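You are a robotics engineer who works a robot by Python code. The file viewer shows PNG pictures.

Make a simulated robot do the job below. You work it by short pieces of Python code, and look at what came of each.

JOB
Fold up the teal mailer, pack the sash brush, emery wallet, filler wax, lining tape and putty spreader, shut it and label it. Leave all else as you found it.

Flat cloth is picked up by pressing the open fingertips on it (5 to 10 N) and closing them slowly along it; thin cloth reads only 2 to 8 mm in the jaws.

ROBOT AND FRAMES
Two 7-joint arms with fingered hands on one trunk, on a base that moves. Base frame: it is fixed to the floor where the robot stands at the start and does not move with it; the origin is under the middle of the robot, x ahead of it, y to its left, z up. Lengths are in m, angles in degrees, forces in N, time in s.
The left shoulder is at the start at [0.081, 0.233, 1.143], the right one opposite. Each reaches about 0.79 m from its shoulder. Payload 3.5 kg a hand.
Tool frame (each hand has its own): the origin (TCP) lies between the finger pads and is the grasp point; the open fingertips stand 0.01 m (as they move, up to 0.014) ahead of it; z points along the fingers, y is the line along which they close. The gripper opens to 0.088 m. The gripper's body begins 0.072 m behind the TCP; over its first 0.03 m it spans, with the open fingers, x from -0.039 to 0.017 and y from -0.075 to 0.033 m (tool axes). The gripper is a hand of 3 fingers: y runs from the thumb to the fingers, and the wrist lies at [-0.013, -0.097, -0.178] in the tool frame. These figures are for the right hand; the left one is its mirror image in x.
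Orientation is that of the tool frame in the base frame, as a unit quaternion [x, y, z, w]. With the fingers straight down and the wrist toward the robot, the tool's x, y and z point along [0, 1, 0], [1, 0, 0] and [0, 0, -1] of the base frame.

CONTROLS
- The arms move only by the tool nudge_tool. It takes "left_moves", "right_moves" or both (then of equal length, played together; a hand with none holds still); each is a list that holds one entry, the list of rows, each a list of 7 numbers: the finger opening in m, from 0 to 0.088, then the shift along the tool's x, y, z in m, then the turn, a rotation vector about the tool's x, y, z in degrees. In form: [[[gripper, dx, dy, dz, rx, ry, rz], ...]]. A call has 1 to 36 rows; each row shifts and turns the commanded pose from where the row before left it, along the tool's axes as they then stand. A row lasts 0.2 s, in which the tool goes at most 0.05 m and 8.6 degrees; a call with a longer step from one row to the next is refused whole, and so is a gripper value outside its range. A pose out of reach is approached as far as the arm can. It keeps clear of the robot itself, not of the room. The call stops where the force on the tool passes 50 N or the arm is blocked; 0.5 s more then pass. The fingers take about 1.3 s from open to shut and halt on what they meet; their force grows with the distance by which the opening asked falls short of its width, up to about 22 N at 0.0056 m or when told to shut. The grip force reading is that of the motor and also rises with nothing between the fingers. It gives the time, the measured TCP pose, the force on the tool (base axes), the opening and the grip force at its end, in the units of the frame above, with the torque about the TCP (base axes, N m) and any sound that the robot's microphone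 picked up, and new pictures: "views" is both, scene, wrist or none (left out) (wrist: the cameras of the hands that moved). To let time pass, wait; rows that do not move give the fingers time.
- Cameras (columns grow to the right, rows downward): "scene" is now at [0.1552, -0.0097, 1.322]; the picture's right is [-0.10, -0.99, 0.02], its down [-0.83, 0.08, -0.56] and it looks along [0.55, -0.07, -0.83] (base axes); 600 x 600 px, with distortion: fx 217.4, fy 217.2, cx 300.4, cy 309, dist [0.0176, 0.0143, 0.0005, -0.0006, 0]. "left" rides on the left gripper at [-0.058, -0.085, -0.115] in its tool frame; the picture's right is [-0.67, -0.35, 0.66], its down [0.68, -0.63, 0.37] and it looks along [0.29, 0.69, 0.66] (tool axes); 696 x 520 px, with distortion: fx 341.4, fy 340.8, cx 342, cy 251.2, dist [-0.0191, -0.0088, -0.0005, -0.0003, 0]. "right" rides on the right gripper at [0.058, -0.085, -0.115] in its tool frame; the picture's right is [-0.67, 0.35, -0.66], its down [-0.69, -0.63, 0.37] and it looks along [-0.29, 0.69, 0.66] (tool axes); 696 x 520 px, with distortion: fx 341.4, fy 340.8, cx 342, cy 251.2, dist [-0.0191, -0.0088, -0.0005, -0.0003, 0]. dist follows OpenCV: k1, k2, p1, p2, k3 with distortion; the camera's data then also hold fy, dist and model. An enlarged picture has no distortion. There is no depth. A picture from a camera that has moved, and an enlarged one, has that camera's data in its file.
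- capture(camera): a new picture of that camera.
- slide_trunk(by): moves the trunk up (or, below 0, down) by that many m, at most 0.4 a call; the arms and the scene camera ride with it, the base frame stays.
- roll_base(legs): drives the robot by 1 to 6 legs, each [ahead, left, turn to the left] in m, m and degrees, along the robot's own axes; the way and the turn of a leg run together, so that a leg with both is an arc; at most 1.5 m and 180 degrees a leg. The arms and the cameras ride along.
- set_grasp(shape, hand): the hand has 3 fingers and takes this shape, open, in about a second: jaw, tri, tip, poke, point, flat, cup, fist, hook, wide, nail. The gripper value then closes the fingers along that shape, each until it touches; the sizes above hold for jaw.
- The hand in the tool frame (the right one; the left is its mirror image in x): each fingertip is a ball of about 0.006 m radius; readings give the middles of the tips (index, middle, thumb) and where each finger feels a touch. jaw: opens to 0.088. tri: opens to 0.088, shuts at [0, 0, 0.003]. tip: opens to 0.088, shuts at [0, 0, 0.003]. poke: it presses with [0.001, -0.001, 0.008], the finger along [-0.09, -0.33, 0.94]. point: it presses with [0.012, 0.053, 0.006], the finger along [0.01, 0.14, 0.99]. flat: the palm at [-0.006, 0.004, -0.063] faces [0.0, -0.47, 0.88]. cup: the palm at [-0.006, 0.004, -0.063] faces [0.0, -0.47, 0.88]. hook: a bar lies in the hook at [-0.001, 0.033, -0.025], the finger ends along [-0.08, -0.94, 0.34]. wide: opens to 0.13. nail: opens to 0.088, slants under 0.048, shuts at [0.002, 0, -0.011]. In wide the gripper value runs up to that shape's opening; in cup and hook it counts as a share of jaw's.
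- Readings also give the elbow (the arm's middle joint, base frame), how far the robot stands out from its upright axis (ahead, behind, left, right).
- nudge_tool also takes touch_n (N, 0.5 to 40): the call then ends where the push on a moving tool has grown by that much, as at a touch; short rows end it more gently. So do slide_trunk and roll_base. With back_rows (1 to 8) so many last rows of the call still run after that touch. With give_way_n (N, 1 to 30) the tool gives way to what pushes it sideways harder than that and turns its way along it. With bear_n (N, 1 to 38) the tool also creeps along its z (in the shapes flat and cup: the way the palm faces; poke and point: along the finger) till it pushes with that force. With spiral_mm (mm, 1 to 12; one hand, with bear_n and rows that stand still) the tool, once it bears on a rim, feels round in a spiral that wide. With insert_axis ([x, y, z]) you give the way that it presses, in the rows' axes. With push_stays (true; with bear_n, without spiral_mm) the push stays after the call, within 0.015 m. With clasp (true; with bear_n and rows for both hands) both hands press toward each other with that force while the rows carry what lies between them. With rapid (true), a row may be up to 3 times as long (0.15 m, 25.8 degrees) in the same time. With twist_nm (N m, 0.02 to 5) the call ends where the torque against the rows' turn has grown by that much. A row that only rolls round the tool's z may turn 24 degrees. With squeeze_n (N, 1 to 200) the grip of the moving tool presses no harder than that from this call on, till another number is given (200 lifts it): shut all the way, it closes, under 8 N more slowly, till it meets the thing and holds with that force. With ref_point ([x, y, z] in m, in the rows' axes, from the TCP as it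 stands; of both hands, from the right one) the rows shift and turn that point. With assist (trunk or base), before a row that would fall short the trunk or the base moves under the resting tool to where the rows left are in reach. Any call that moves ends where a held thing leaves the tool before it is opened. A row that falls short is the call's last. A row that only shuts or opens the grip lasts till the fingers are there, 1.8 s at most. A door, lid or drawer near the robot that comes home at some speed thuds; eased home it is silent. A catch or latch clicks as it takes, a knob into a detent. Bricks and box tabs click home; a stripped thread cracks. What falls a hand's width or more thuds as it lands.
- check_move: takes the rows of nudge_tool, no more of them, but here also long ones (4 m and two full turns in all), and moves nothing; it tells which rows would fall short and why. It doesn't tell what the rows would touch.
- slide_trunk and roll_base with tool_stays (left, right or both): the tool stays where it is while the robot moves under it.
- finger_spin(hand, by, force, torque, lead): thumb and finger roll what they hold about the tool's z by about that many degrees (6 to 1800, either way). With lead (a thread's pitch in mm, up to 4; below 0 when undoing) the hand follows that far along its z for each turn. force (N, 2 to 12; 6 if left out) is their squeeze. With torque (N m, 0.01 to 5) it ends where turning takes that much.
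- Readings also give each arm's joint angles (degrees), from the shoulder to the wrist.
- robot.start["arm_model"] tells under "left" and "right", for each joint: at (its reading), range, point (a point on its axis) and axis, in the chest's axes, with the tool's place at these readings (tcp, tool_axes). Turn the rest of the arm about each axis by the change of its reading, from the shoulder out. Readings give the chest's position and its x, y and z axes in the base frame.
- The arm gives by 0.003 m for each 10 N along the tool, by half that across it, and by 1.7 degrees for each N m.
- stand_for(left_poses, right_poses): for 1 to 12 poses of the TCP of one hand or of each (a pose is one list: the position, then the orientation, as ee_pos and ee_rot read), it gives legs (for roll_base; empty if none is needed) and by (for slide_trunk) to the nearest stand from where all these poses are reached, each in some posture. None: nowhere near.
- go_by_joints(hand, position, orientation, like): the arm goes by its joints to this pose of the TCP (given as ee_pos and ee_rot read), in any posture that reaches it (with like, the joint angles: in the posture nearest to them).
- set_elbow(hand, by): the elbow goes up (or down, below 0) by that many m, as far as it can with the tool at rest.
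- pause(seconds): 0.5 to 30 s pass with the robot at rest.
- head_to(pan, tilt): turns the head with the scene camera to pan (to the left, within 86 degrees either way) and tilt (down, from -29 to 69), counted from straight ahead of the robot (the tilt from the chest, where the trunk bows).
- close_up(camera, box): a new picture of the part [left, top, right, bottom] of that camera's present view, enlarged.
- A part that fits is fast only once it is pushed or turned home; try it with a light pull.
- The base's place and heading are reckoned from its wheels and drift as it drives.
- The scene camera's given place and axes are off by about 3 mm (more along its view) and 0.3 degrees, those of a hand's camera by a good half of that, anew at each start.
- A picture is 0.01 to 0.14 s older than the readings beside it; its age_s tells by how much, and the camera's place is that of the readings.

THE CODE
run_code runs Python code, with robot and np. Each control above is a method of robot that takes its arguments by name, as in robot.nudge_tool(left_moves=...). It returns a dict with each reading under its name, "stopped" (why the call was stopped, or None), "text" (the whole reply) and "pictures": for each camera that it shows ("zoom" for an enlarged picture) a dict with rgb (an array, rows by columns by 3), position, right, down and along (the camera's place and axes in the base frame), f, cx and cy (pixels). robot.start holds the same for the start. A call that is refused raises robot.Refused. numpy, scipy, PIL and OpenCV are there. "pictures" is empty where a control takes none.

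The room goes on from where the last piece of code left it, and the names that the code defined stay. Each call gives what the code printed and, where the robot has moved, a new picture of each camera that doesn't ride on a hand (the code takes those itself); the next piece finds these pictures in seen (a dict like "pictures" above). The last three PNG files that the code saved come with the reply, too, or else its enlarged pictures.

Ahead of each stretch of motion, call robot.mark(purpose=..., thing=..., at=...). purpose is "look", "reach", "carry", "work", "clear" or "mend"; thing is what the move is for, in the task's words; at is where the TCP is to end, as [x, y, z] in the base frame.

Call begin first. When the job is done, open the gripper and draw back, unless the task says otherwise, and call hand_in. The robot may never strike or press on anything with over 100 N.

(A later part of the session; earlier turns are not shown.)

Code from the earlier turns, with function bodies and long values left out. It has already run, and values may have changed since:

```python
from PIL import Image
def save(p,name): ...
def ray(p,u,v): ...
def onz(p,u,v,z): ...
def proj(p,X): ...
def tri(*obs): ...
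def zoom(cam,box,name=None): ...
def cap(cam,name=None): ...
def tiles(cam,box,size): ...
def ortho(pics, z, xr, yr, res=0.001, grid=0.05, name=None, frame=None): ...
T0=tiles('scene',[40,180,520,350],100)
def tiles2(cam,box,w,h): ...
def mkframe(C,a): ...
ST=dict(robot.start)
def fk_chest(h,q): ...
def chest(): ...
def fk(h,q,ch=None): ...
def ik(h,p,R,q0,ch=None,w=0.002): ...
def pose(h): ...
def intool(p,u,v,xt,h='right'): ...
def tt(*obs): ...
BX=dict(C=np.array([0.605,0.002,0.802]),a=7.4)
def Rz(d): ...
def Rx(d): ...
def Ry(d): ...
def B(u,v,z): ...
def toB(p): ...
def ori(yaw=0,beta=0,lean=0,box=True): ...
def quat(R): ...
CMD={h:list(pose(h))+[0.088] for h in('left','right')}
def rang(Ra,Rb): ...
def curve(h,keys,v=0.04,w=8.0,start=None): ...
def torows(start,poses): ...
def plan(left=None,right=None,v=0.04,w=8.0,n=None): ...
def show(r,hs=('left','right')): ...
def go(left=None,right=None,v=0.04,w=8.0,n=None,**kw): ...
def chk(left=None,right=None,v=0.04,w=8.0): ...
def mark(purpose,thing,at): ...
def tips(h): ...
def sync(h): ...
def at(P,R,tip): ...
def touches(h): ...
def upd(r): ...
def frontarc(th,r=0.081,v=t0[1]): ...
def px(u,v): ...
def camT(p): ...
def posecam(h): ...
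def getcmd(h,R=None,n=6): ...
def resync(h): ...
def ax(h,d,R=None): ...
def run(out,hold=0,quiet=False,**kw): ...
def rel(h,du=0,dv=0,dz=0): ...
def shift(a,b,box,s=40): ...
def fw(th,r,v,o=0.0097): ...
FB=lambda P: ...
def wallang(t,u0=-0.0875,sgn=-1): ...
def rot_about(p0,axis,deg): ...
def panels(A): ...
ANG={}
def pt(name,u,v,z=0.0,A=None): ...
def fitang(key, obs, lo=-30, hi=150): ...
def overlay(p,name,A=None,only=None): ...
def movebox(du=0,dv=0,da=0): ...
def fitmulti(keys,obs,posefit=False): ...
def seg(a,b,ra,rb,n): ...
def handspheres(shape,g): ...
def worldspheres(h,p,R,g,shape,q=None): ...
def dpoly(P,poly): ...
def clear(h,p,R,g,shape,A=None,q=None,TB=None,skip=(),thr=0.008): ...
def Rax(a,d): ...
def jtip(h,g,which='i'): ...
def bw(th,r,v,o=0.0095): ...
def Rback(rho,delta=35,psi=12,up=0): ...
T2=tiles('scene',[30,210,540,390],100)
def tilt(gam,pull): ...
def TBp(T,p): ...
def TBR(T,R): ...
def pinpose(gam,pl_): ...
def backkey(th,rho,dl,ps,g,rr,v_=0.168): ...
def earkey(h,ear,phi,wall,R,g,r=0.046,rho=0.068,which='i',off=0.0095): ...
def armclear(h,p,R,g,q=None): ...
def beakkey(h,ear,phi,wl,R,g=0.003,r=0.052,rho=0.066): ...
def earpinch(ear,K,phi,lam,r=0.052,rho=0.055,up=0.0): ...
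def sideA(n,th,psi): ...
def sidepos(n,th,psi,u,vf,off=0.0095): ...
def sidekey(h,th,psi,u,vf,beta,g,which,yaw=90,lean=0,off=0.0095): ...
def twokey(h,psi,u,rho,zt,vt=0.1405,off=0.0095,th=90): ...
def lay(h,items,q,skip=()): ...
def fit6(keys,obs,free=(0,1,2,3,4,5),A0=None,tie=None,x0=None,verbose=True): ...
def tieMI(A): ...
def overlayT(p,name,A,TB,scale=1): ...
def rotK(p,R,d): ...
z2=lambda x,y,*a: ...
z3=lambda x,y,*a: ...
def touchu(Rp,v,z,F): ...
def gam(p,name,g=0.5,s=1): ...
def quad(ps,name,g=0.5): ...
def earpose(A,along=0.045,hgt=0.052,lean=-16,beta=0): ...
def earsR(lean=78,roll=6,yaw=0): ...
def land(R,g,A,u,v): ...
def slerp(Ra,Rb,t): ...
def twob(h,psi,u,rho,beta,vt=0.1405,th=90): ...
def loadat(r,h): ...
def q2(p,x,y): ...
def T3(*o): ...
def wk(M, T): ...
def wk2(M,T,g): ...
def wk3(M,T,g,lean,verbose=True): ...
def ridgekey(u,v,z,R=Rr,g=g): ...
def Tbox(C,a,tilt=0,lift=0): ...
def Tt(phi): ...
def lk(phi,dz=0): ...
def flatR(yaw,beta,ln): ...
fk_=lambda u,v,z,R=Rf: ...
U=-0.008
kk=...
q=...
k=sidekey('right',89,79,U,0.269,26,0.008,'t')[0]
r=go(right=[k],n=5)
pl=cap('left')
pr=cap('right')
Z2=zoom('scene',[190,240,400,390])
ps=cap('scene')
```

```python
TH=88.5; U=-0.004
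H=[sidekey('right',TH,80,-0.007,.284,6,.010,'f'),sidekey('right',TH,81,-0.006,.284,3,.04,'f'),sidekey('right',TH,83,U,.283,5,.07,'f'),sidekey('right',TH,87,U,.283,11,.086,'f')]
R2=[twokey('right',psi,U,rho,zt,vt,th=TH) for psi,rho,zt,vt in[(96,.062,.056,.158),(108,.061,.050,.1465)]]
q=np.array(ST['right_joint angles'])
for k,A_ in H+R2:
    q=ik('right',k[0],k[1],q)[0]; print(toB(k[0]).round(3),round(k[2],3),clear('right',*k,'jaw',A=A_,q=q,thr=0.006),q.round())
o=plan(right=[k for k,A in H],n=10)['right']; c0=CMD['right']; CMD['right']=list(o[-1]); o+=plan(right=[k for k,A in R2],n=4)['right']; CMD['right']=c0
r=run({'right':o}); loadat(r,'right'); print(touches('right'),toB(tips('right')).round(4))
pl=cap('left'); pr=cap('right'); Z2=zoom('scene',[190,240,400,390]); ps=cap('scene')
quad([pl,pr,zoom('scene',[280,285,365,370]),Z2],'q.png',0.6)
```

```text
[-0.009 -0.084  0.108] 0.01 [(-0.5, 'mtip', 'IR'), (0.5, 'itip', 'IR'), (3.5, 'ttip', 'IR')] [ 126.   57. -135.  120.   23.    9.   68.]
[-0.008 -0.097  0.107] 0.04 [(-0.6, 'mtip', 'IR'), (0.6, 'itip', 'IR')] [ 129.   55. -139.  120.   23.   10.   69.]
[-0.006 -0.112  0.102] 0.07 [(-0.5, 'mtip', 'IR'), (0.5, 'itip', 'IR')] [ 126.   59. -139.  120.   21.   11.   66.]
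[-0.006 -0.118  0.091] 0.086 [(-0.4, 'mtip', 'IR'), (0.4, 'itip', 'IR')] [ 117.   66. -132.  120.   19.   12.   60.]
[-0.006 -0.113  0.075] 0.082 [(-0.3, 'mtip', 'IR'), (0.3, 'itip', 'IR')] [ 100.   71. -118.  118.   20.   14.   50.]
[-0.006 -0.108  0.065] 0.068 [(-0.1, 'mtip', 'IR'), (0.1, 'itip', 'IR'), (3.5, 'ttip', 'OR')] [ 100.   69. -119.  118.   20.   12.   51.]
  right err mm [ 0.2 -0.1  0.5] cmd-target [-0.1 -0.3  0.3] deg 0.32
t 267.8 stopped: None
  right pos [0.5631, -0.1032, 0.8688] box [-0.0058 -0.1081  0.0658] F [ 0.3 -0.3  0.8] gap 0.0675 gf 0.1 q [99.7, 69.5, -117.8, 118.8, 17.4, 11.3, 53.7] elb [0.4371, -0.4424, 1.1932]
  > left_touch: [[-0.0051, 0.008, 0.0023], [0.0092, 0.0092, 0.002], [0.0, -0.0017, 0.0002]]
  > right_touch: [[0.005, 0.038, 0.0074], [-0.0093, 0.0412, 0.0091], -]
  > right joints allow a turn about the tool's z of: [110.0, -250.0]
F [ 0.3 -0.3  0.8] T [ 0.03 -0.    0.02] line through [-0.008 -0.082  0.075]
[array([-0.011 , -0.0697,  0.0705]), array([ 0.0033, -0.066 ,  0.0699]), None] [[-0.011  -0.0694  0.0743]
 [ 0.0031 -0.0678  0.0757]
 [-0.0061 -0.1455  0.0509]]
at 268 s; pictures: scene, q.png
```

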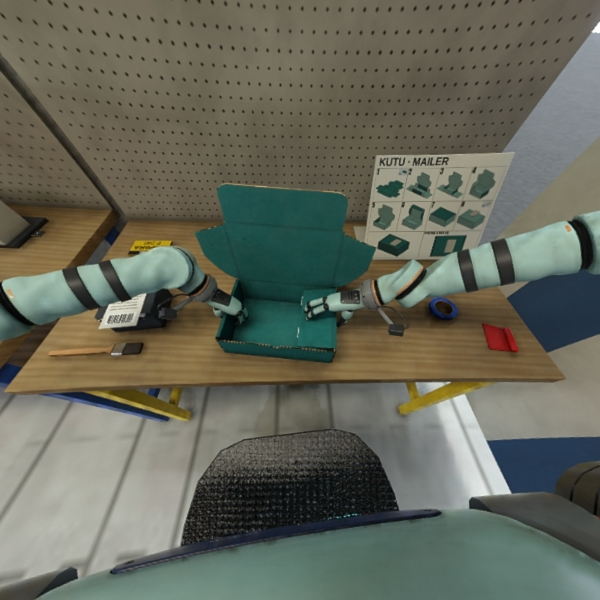

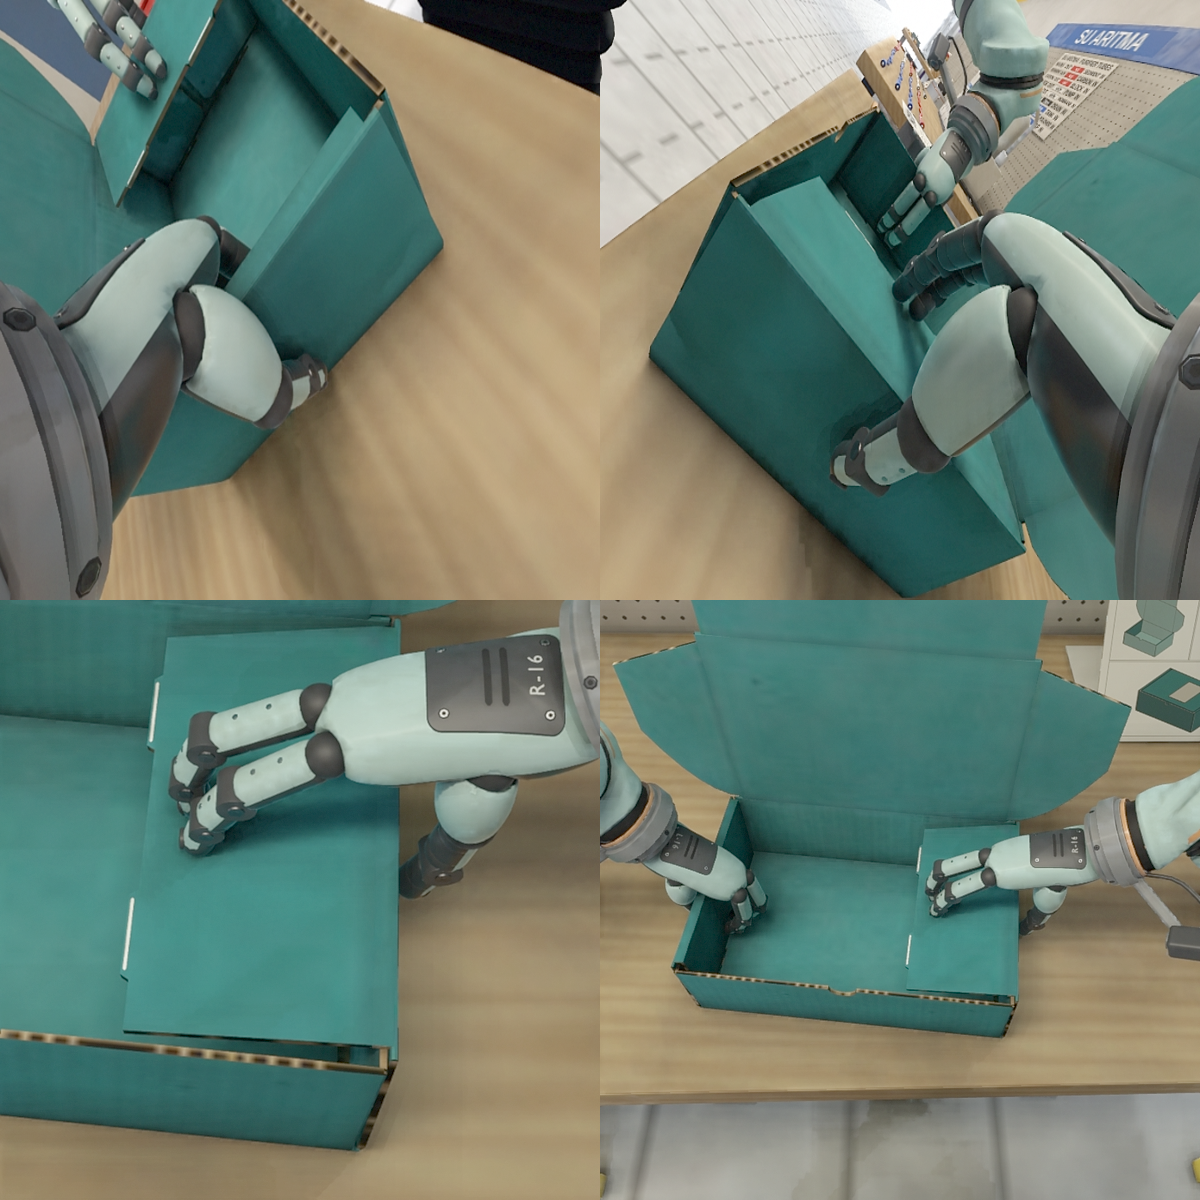

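```python
ks=[]
for psi,beta,dg,dv in ((122,15,0,0),(137,10,0,0),(150,6,0.001,0),(162,4,0.003,0),(171,4,0.005,-0.001),(178,4,0.007,-0.0015)):
    k,A_=twob('right',psi,-0.001,0.060,beta)
    ks.append((k[0]+Rz(BX['a'])@np.array([0,dv,0]),k[1],max(k[2]-dg,0.002))); print(psi,toB(ks[-1][0]).round(4),round(ks[-1][2],4),clear('right',*k,'jaw',A=A_,thr=0.002))
mark('work','mailer: press the right inner wall out against the ears',ks[-1][0])
r=go(right=ks,n=14,hold=1,squeeze_n=12)
print(toB(tips('right')).round(4),touches('right')); loadat(r,'right'); loadat(r,'left')
pl=cap('left'); pr=cap('right'); Z2=zoom('scene',[190,240,400,390]); ps=cap('scene')
quad([zoom('left',[130,40,330,240]),pr,zoom('scene',[280,285,365,370]),Z2],'q.png',0.5)
```

```text
122 [-0.003  -0.1066  0.0526] 0.0573 [(-1.0, 'ttip', 'OR'), (-0.0, 'itip', 'IR'), (0.0, 'mtip', 'IR')]
137 [-0.003  -0.1106  0.0424] 0.0478 [(-0.9, 'ttip', 'OR'), (-0.1, 'itip', 'IR'), (0.1, 'mtip', 'IR')]
150 [-0.003  -0.1155  0.035 ] 0.0365 [(-0.7, 'ttip', 'OR'), (-0.3, 'itip', 'IR'), (0.3, 'mtip', 'IR')]
162 [-0.003  -0.121   0.0292] 0.0237 [(-0.5, 'ttip', 'OR'), (-0.4, 'itip', 'IR'), (0.4, 'mtip', 'IR')]
171 [-0.003  -0.1267  0.0257] 0.0128 [(-0.5, 'itip', 'IR'), (-0.3, 'ttip', 'OR'), (0.5, 'mtip', 'IR')]
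178 [-0.003 -0.131  0.024] 0.0036 [(-0.5, 'itip', 'IR'), (-0.1, 'ttip', 'OR'), (0.5, 'mtip', 'IR')]
  right err mm [0.1 2.7 3.1] cmd-target [-0.  -1.3 -0.1] deg 0.16
t 271.0 stopped: None
  right pos [0.562, -0.1236, 0.8301] box [-0.0029 -0.1283  0.0271] F [0.9 6.7 5. ] gap 0.0268 gf 11.8 q [110.2, 59.9, -132.5, 116.4, 19.1, 6.0, 60.1] elb [0.4663, -0.3959, 1.2241]
  > left_touch: [[-0.0052, 0.0075, 0.0033], [0.0098, 0.009, 0.0039], [0.0008, -0.0011, 0.0002]]
  > right_touch: [[0.0049, 0.0161, 0.0038], [-0.0086, 0.0158, 0.0041], [-0.0003, -0.0094, 0.0021]]
  > right joints allow a turn about the tool's z of: [100.0, -200.0]
[[-0.0072 -0.1083  0.0254]
 [ 0.0058 -0.1076  0.0258]
 [-0.0034 -0.141   0.0252]] [array([-0.0078, -0.112 ,  0.0244]), array([ 0.0057, -0.1122,  0.0241]), array([-0.0026, -0.1375,  0.0243])]
F [0.9 6.7 5. ] T [ 0.08 -0.03  0.  ] line through [-0.001 -0.123  0.02 ]
F [-0.2 -2.6  4.7] T [-0.08  0.   -0.02] line through [-0.007  0.117  0.011]
at 271 s; pictures: scene, q.png
```

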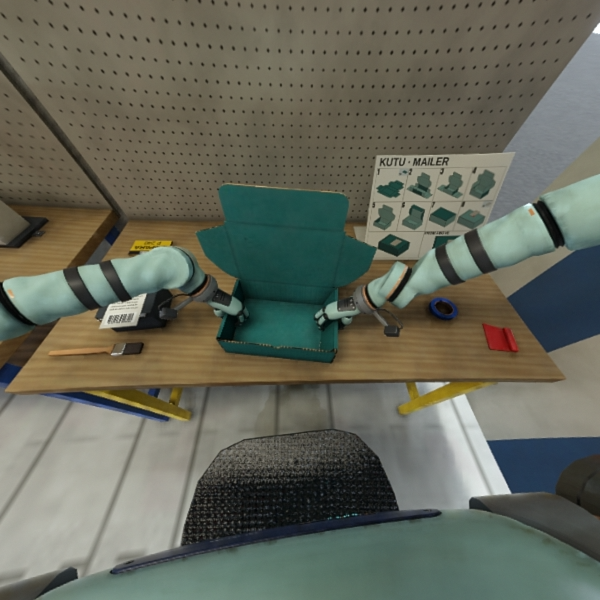

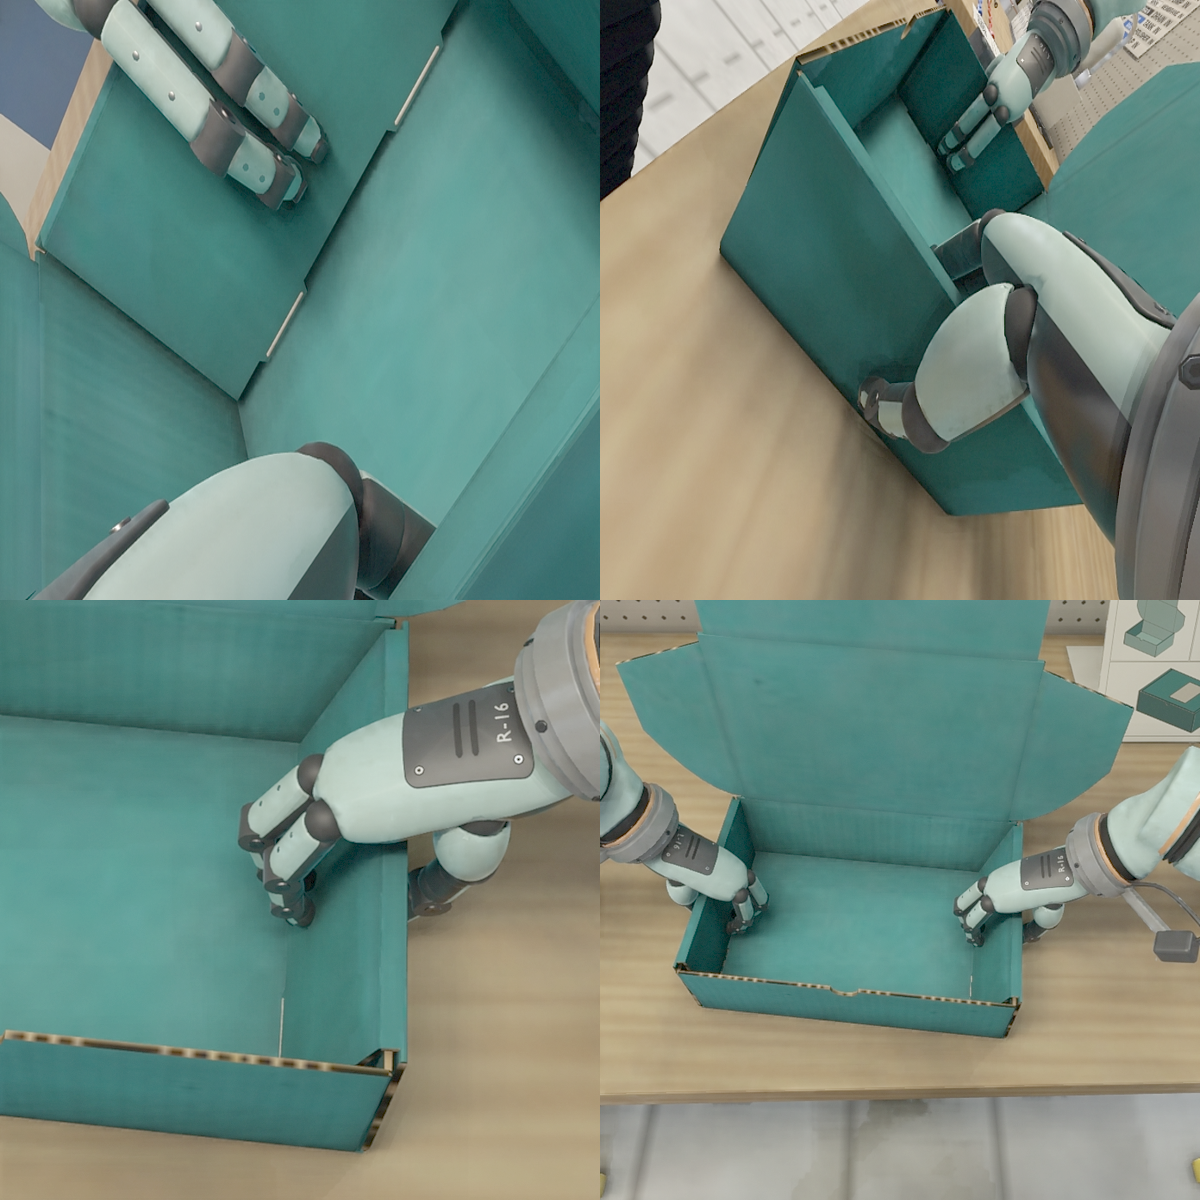

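```python
k=(B(-0.003,-0.1305,0.0275),ori(90,4),0.003)
r=go(right=[k],n=3,hold=2,squeeze_n=200)
print(toB(tips('right')).round(4),touches('right')); loadat(r,'right'); loadat(r,'left')
pl=cap('left'); pr=cap('right'); Z2=zoom('scene',[190,240,400,390]); ps=cap('scene')
quad([zoom('left',[130,0,330,200]),zoom('right',[160,30,300,170]),zoom('scene',[280,285,365,370]),Z2],'q.png',0.5)
```

```text
right err mm [ 0.4  0.6 -0.7] cmd-target [-0.1 -0.2  0.7] deg 0.22
t 272.1 stopped: None
  right pos [0.562, -0.1252, 0.8298] box [-0.0026 -0.1299  0.0268] F [-0.   1.7  1.1] gap 0.0236 gf 22.1 q [110.7, 59.8, -132.8, 116.5, 19.2, 6.1, 60.3] elb [0.465, -0.3928, 1.2232]
  > left_mean force: [-1.34, -2.37, 4.26]
  > left_touch: [[-0.0046, 0.0078, 0.0028], [0.0104, 0.0089, 0.0026], [0.0001, -0.0019, 0.0001]]
  > right_mean force: [0.63, 3.21, -0.08]
  > right_touch: [[0.0064, 0.0144, 0.0031], [-0.0085, 0.0148, 0.0028], [0.0002, -0.0106, 0.0026]]
  > right joints allow a turn about the tool's z of: [100.0, -200.0]
[[-0.0091 -0.1119  0.0245]
 [ 0.0067 -0.1115  0.0261]
 [-0.0024 -0.1428  0.0239]] [array([-0.009 , -0.1153,  0.0247]), array([ 0.0059, -0.1149,  0.025 ]), array([-0.0028, -0.1403,  0.0235])]
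F [-0.   1.7  1.1] T [ 0.04  0.02 -0.03] line through [-0.02  -0.12   0.011]
F [ 0.3 -3.2  3.8] T [-0.09  0.   -0.02] line through [-0.007  0.117  0.007]
at 273 s; pictures: scene, q.png
```

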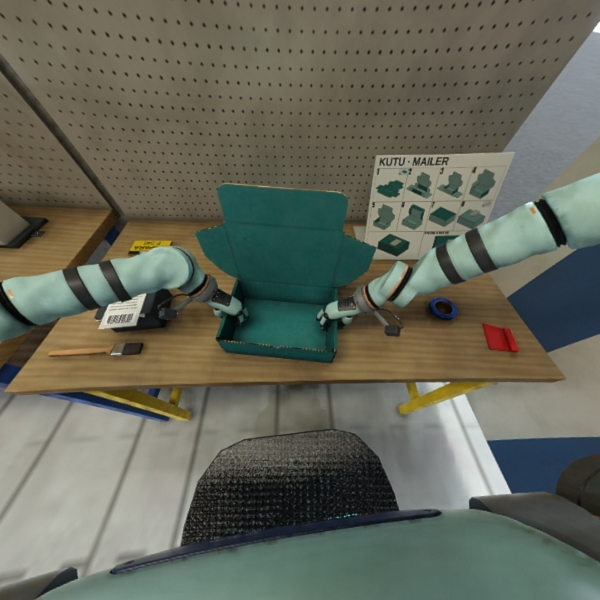

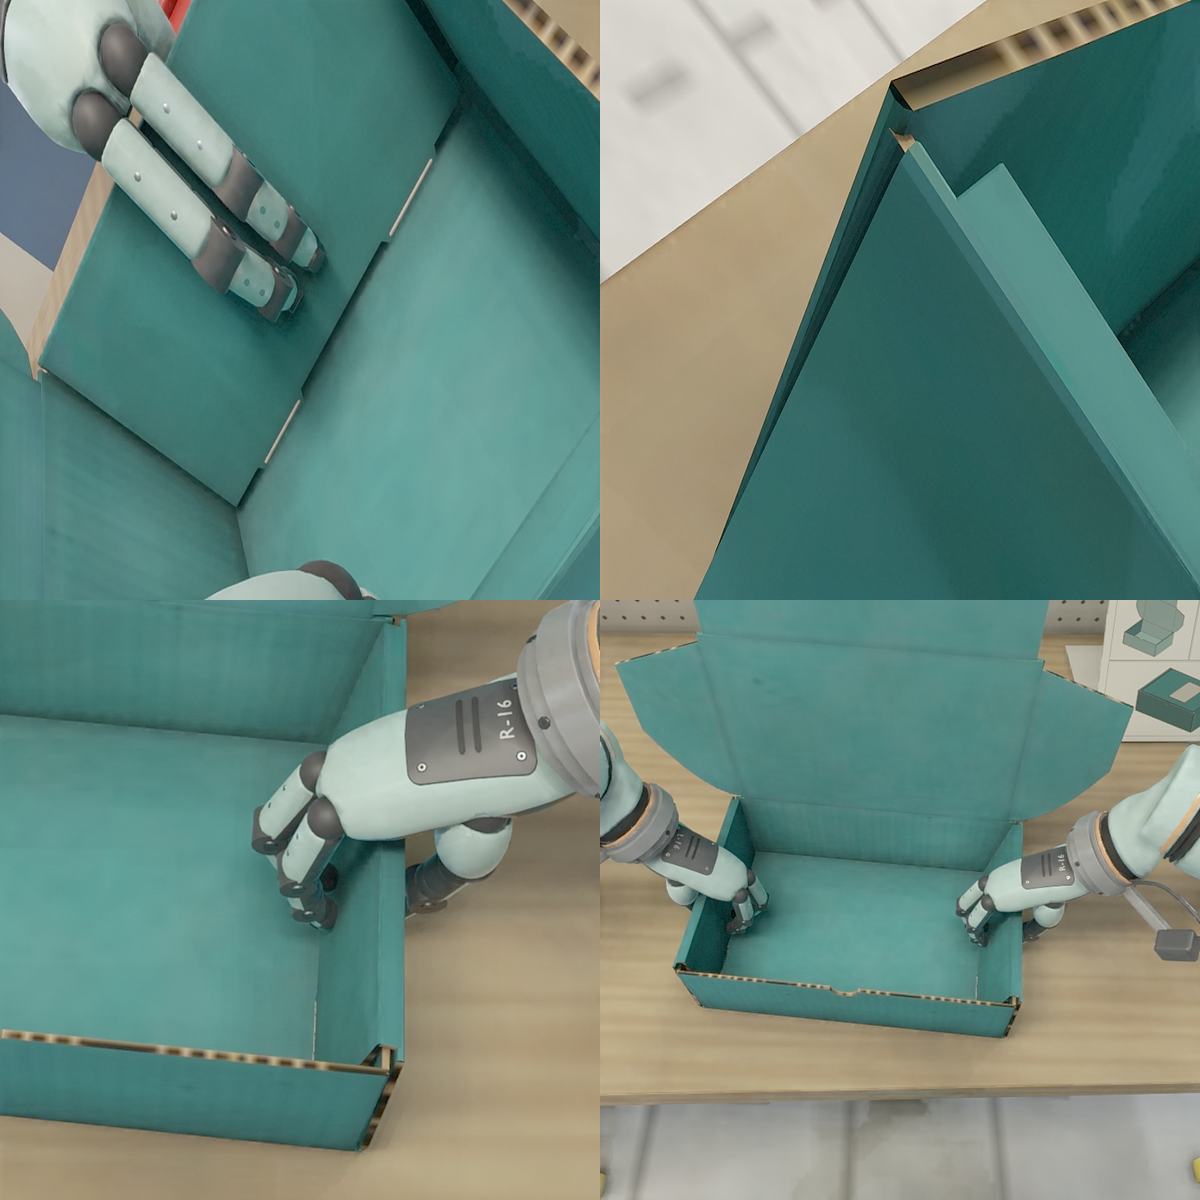

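```python
za=zoom('scene',[322,335,346,365]); zb=zoom('left',[200,110,270,190]); zc=zoom('left',[240,30,310,110]); zd=zoom('scene',[325,285,349,309])
quad([za,zb,zc,zd],'q.png',0.45)
gam(pr,'pr.png',0.5,2); gam(Z2,'z2.png',0.6,2)
```

```text
at 273 s; pictures: q.png, pr.png, z2.png
```

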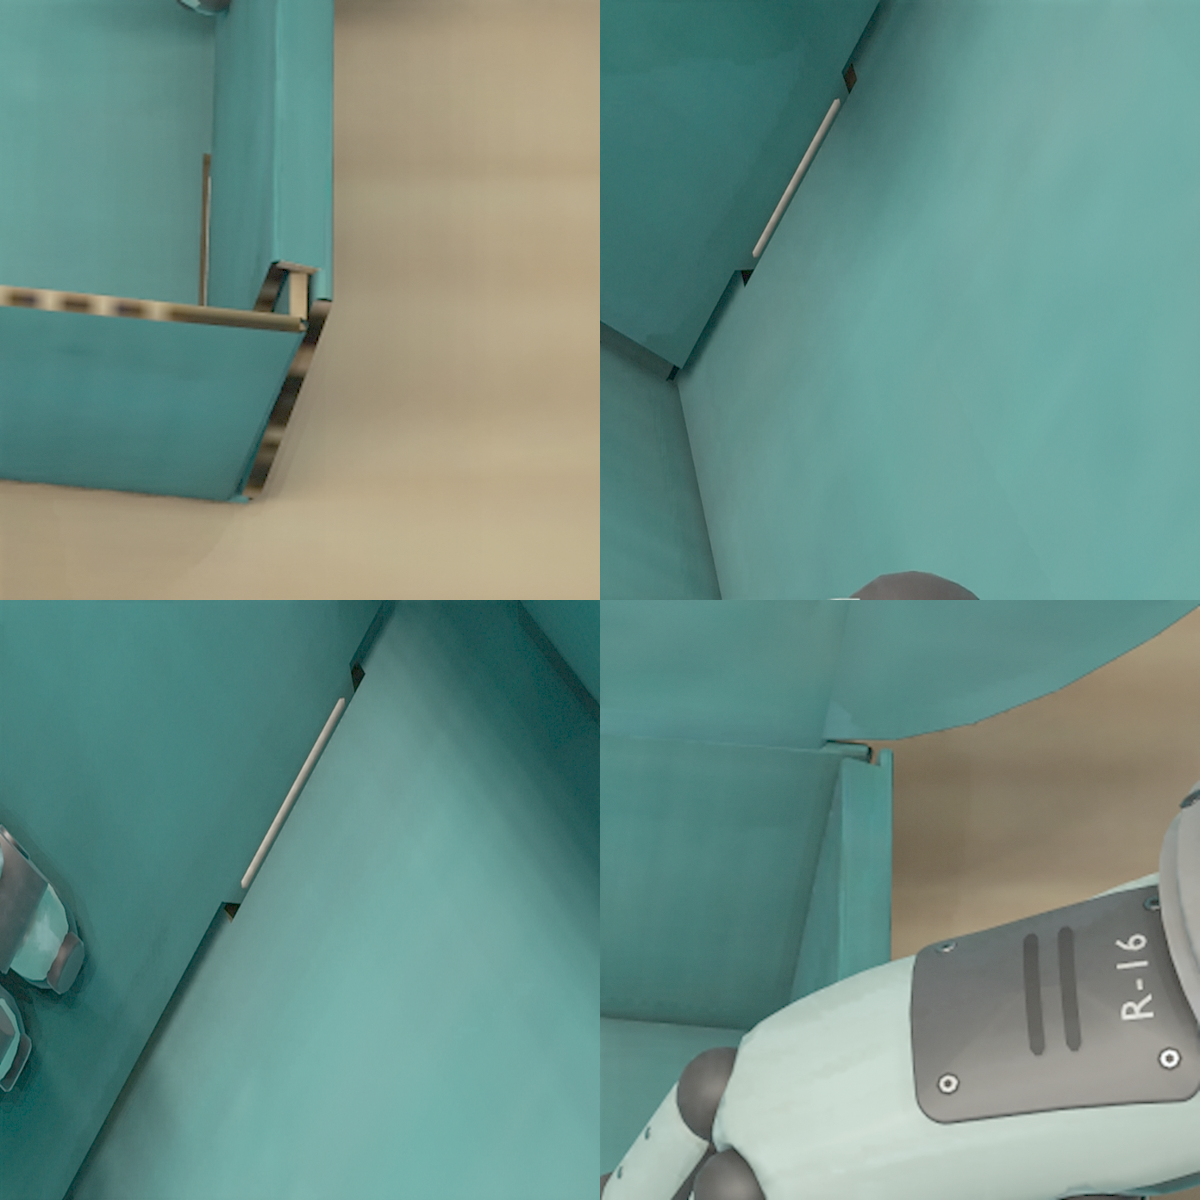

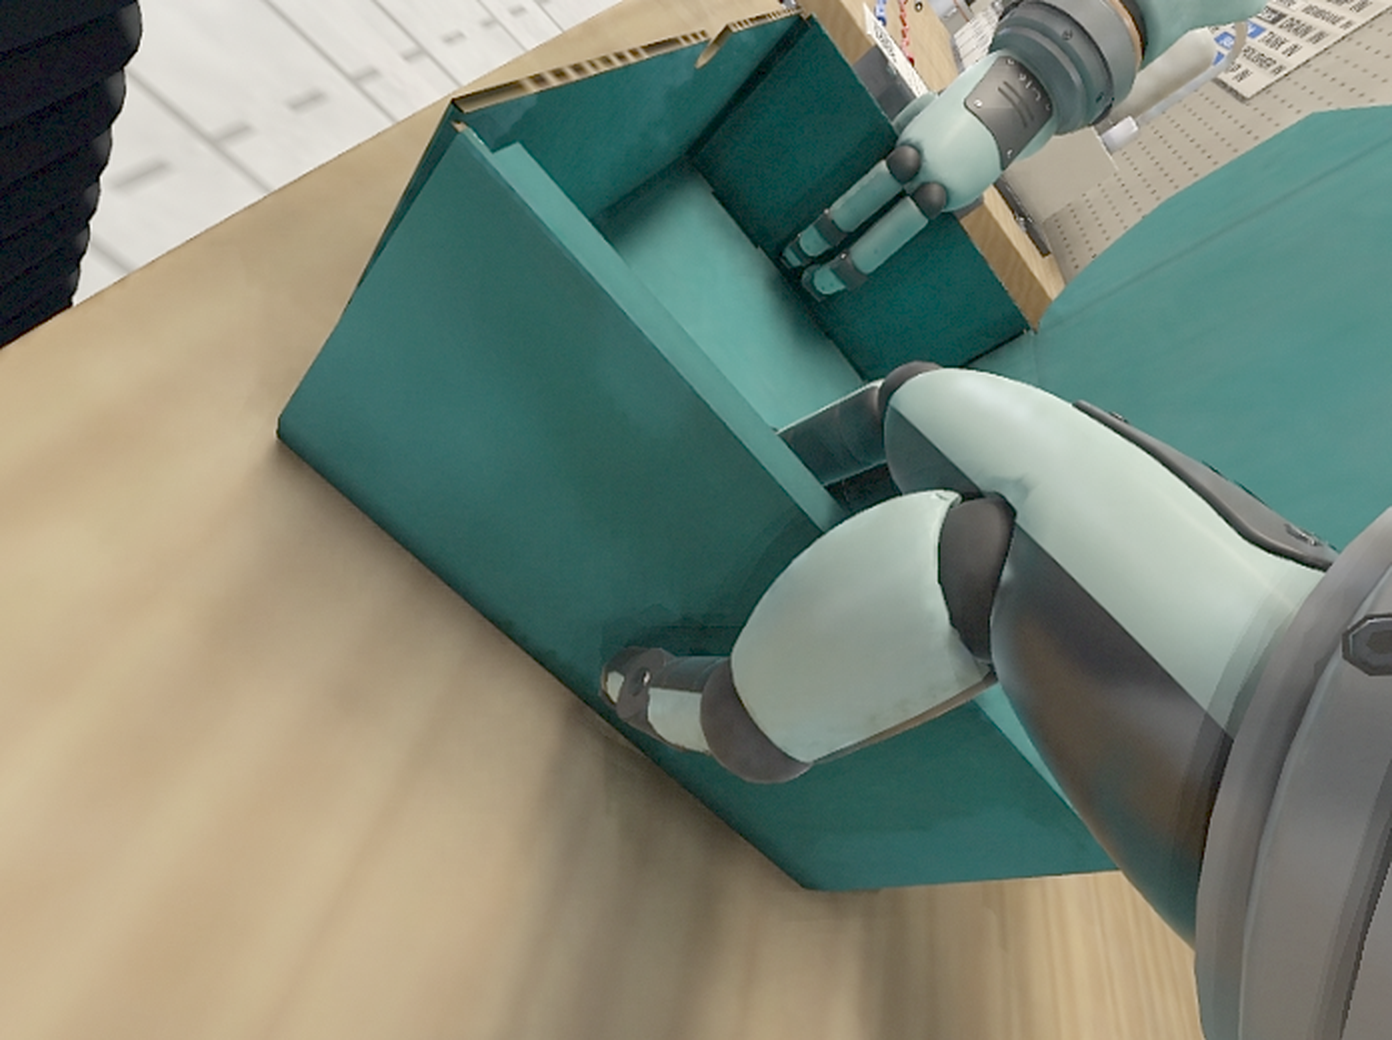

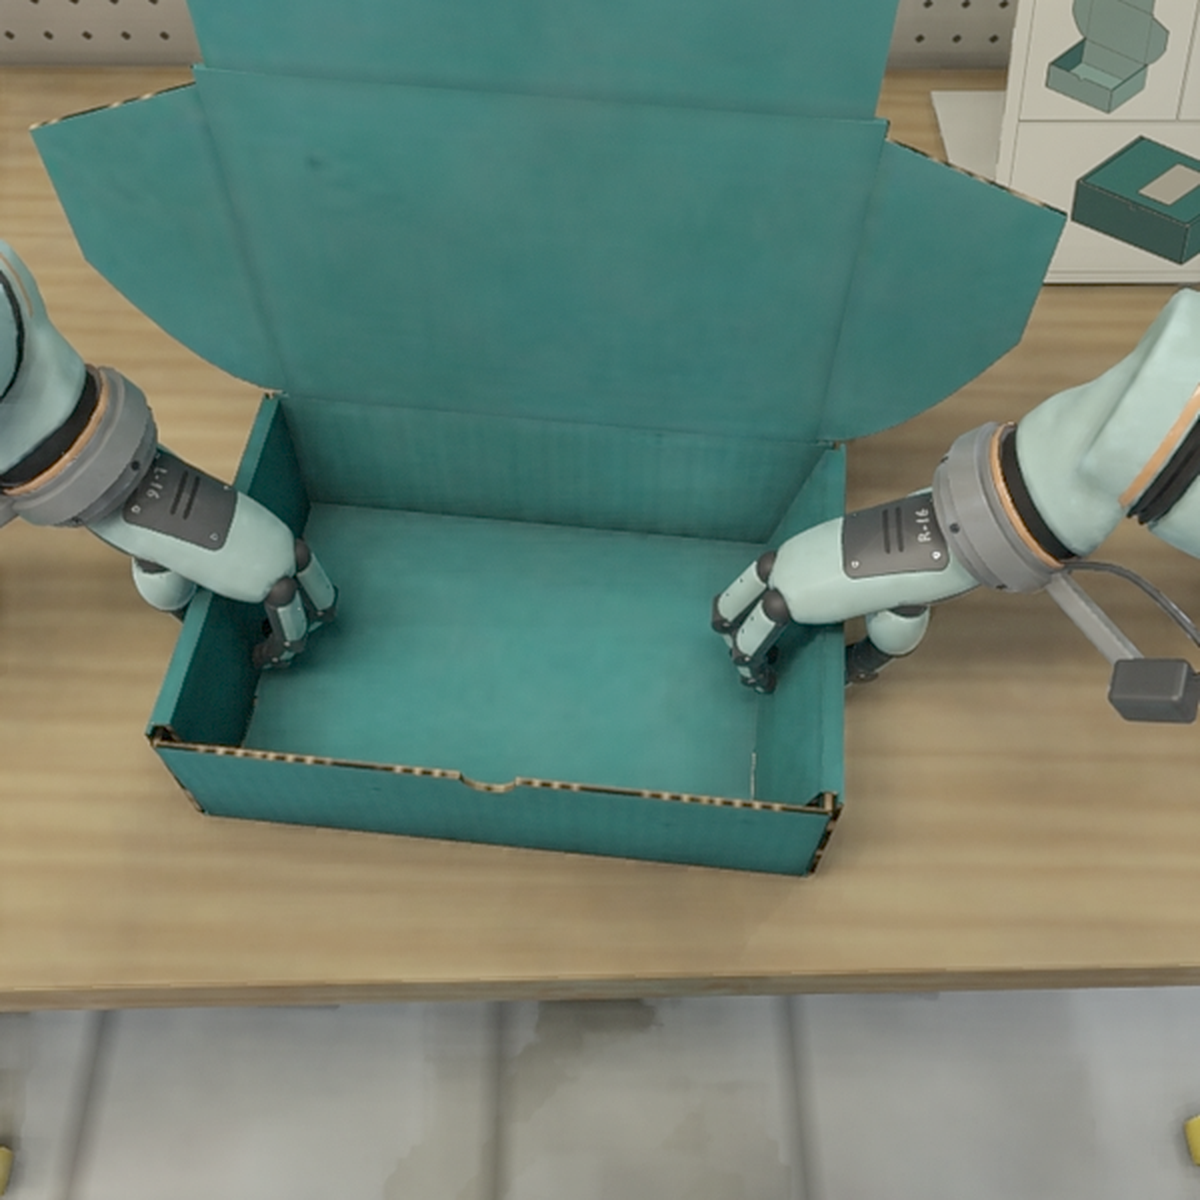

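```python
r=upd(robot.pause(seconds=0.5)); print(ST['right_finger_gap'],toB(tips('right')).round(4),touches('right')); loadat(r,'right')
assert ST['right_finger_gap']<0.017
Tc=np.mean([touches('right')[2][1],np.mean([t[1] for t in touches('right')[:2] if t is not None])]); print('wall centre',Tc)
vv=toB(pose('right')[0])[1]
ks=[(B(-0.003,vv,0.018),ori(90,8),0.003),(B(-0.003,vv+0.0005,0.005),ori(90,9),0.003)]
mark('work','mailer: press the right inner wall down into its slots',B(-0.003,vv,0.016))
r=go(right=ks,n=8,hold=2,squeeze_n=9)
print(toB(tips('right')).round(4),touches('right')); loadat(r,'right'); loadat(r,'left')
za=zoom('scene',[322,335,346,365]); zb=zoom('left',[200,110,270,190]); zc=zoom('left',[240,30,310,110]); Z2=zoom('scene',[190,240,400,390])
quad([za,zb,zc,Z2],'q.png',0.45)
```

```text
0.0114 [[-0.0061 -0.1248  0.0249]
 [ 0.0078 -0.1229  0.0258]
 [-0.0014 -0.1397  0.025 ]] [array([-0.0065, -0.1269,  0.0259]), array([ 0.007 , -0.1268,  0.026 ]), array([-0.0022, -0.1363,  0.0249])]
F [ 0.2 -5.6 -0.6] T [-0.02  0.03 -0.01] line through [ 0.001 -0.131  0.024]
wall centre -0.1315953415525238
  right err mm [-1.1  1.8  9.7] cmd-target [-0.2  0.7 -0.6] deg 0.79
t 276.0 stopped: None
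  right pos [0.5607, -0.124, 0.8177] box [-0.0041 -0.1289  0.0147] F [ 0.7 -3.4 29.2] gap 0.0117 gf 8.3 q [101.9, 63.1, -126.1, 114.9, 17.4, 7.0, 56.2] elb [0.4588, -0.4175, 1.1922]
  > left_mean force: [3.06, 1.47, 3.84]
  > left_touch: [[-0.0038, 0.0079, 0.0035], [0.0103, 0.0093, 0.0028], [0.0002, -0.0005, 0.0005]]
  > right_mean force: [-0.02, -3.42, 29.13]
  > right_touch: [[0.0048, 0.001, 0.0008], -, [-0.0007, -0.007, 0.003]]
  > right joints allow a turn about the tool's z of: [110.0, -260.0]
  > heard: click, click
[[-0.0083 -0.1224  0.0137]
 [ 0.0052 -0.1199  0.0148]
 [-0.0044 -0.1389  0.0113]] [array([-0.0089, -0.1278,  0.014 ]), None, array([-0.0034, -0.1354,  0.0107])]
F [ 0.7 -3.4 29.2] T [-0.48  0.08 -0.05] line through [-0.006 -0.145  0.013]
F [1.1 1.5 4. ] T [-0.08  0.01  0.04] line through [-0.008  0.113  0.026]
at 276 s; pictures: scene, q.png
```

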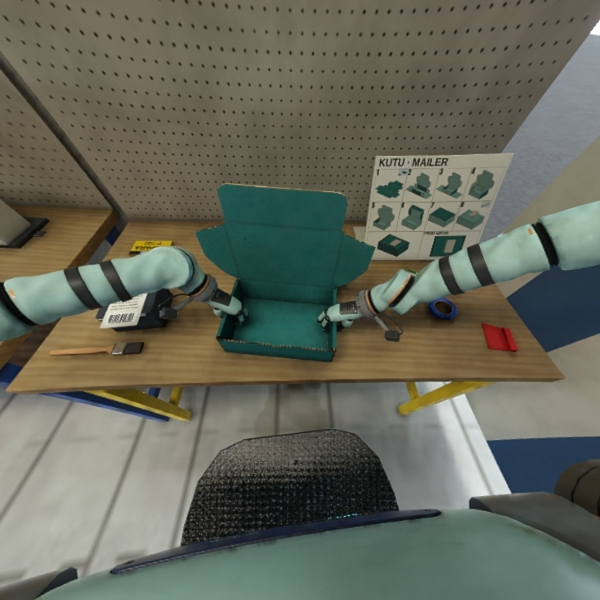

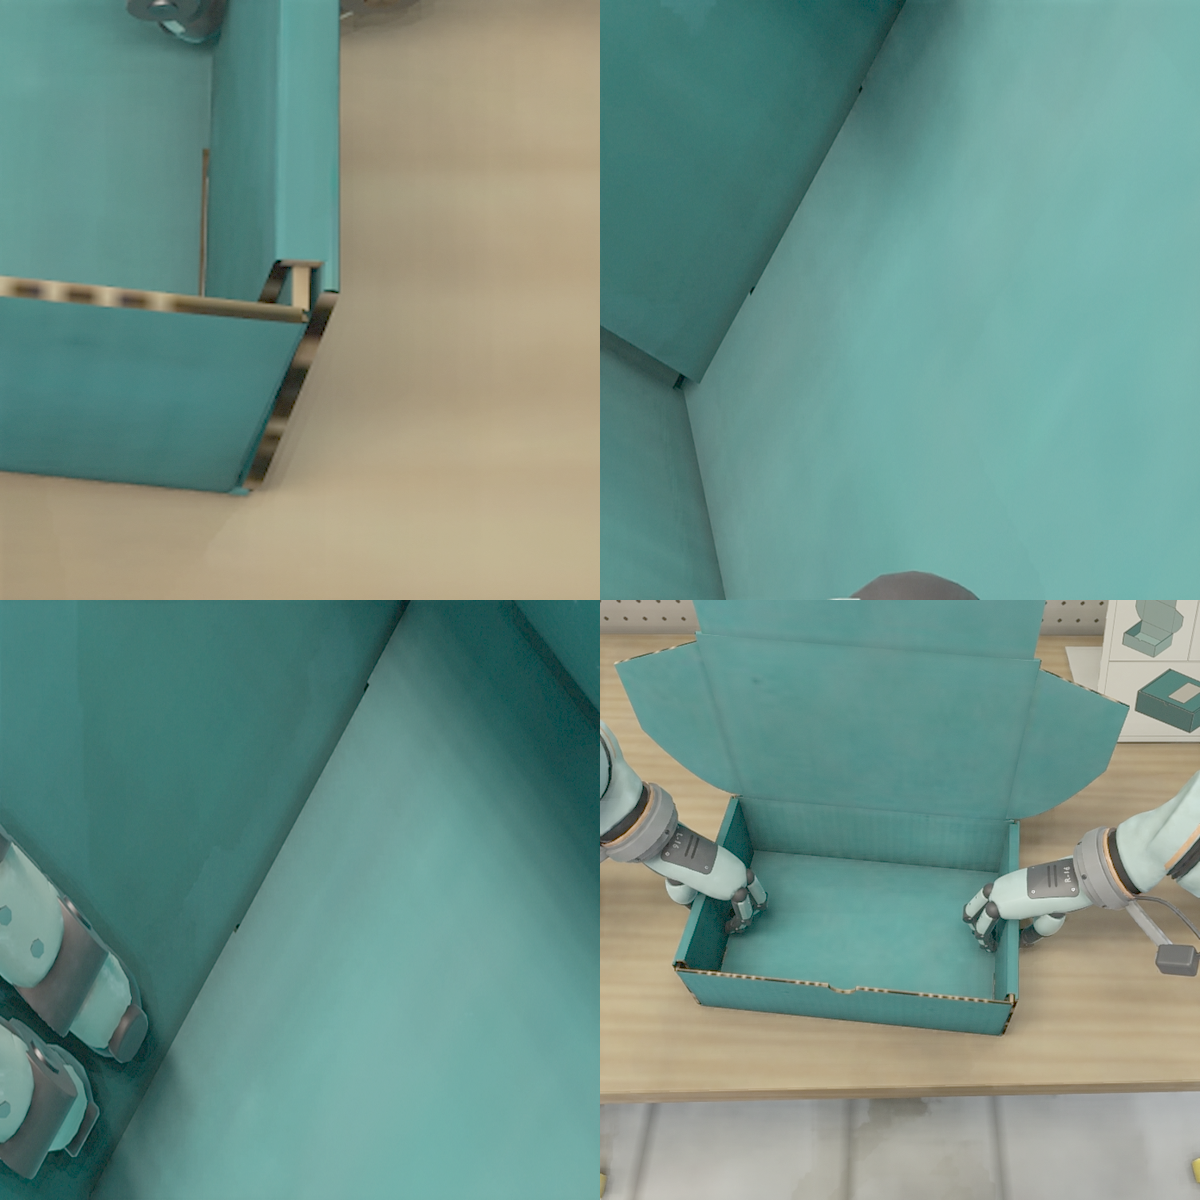

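```python
ANG.update(OR=90,MR=90,IR=90,FR=90,KR=90)
for n in('T0','T2','S0','S1'):
    o=globals()[n]; print(n,type(o),len(o), (o[0] if isinstance(o,list) else o)['position'])
zb=zoom('scene',[40,300,150,410]); zw=zoom('scene',[120,215,190,285]); zt=zoom('scene',[395,255,475,335]); zs=zoom('scene',[470,305,530,365])
quad([zb,zw,zt,zs],'q.png',0.8)
```

```text
T0 <class 'list'> 12 [ 0.1552 -0.0097  1.322 ]
T2 <class 'list'> 12 [ 0.2965 -0.0083  1.322 ]
S0 <class 'dict'> 12 [ 0.1552 -0.0097  1.322 ]
S1 <class 'dict'> 12 [ 0.2965 -0.0083  1.322 ]
at 276 s; pictures: q.png
```

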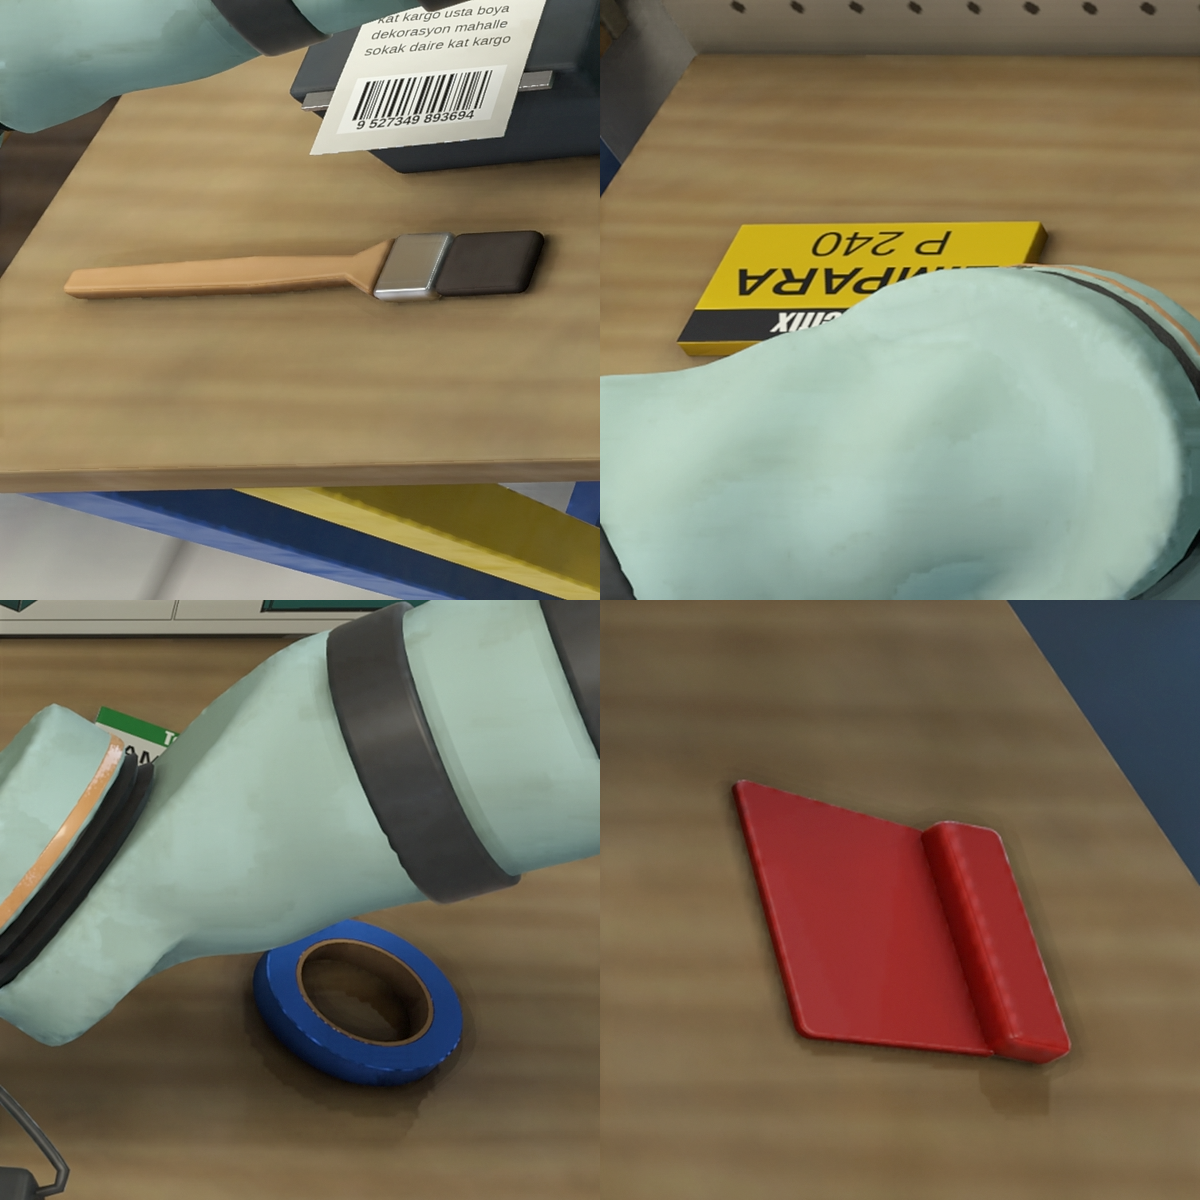

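```python
def pair(pa,pb,z,xr,yr,res):
    a=ortho(pa,z,xr,yr,res,grid=0.02,name='a_.png'); A_=Image.open('a_.png').copy()
    b=ortho(pb,z,xr,yr,res,grid=0.02,name='b_.png'); B_=Image.open('b_.png').copy()
    I=Image.new('RGB',(A_.width,A_.height*2)); I.paste(A_,(0,0)); I.paste(B_,(0,A_.height)); return I
pair([zb],T0,0.812,(0.52,0.62),(0.32,0.59),0.00025).save('1.png')
pair(T2,T0,0.812,(0.87,1.0),(0.33,0.51),0.00022).save('2.png')
pair(T2,T0,0.815,(0.44,0.78),(-0.64,-0.36),0.0005).rotate(0).save('3.png')
```

```text
at 276 s; pictures: a_.png, b_.png, 3.png
```

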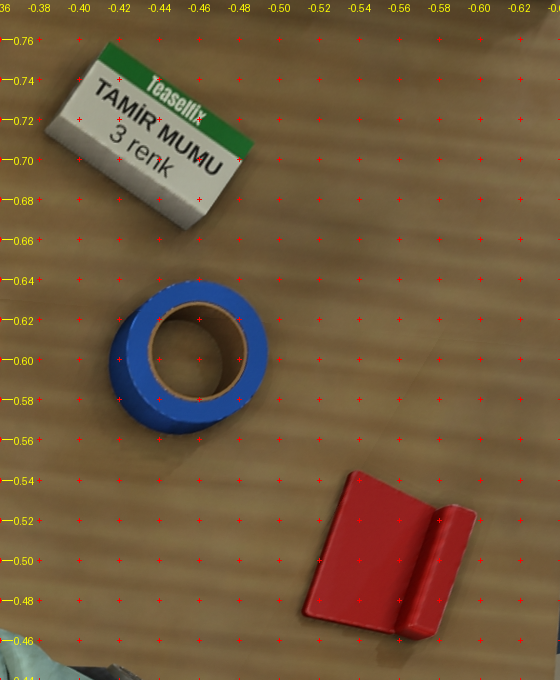

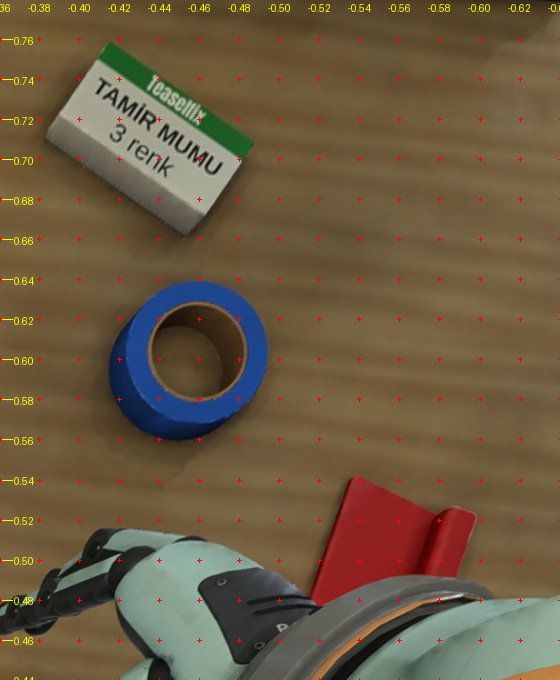

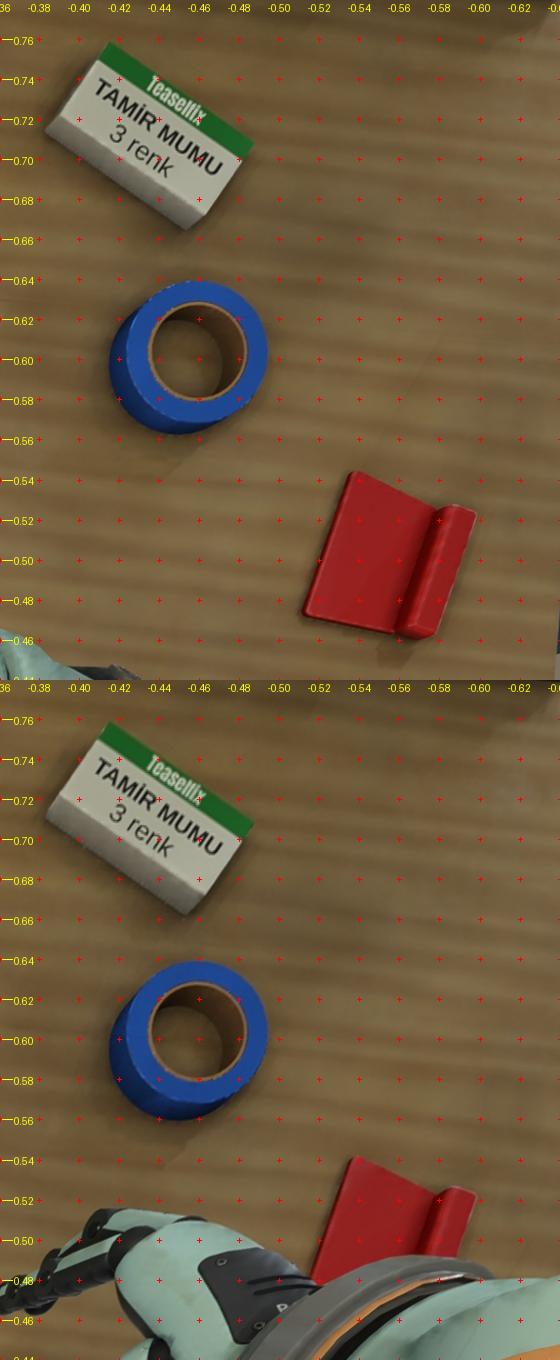

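```python
I1=pair([zb],T0,0.812,(0.52,0.62),(0.32,0.59),0.00025); I2=pair(T2,T0,0.812,(0.87,1.0),(0.33,0.51),0.00022)
I3=pair(T2,T0,0.872,(0.55,0.76),(0.28,0.46),0.0003)
I1.save('1.png'); I2.save('2.png'); I3.save('3.png')
```

```text
at 276 s; pictures: 1.png, 2.png, 3.png
```

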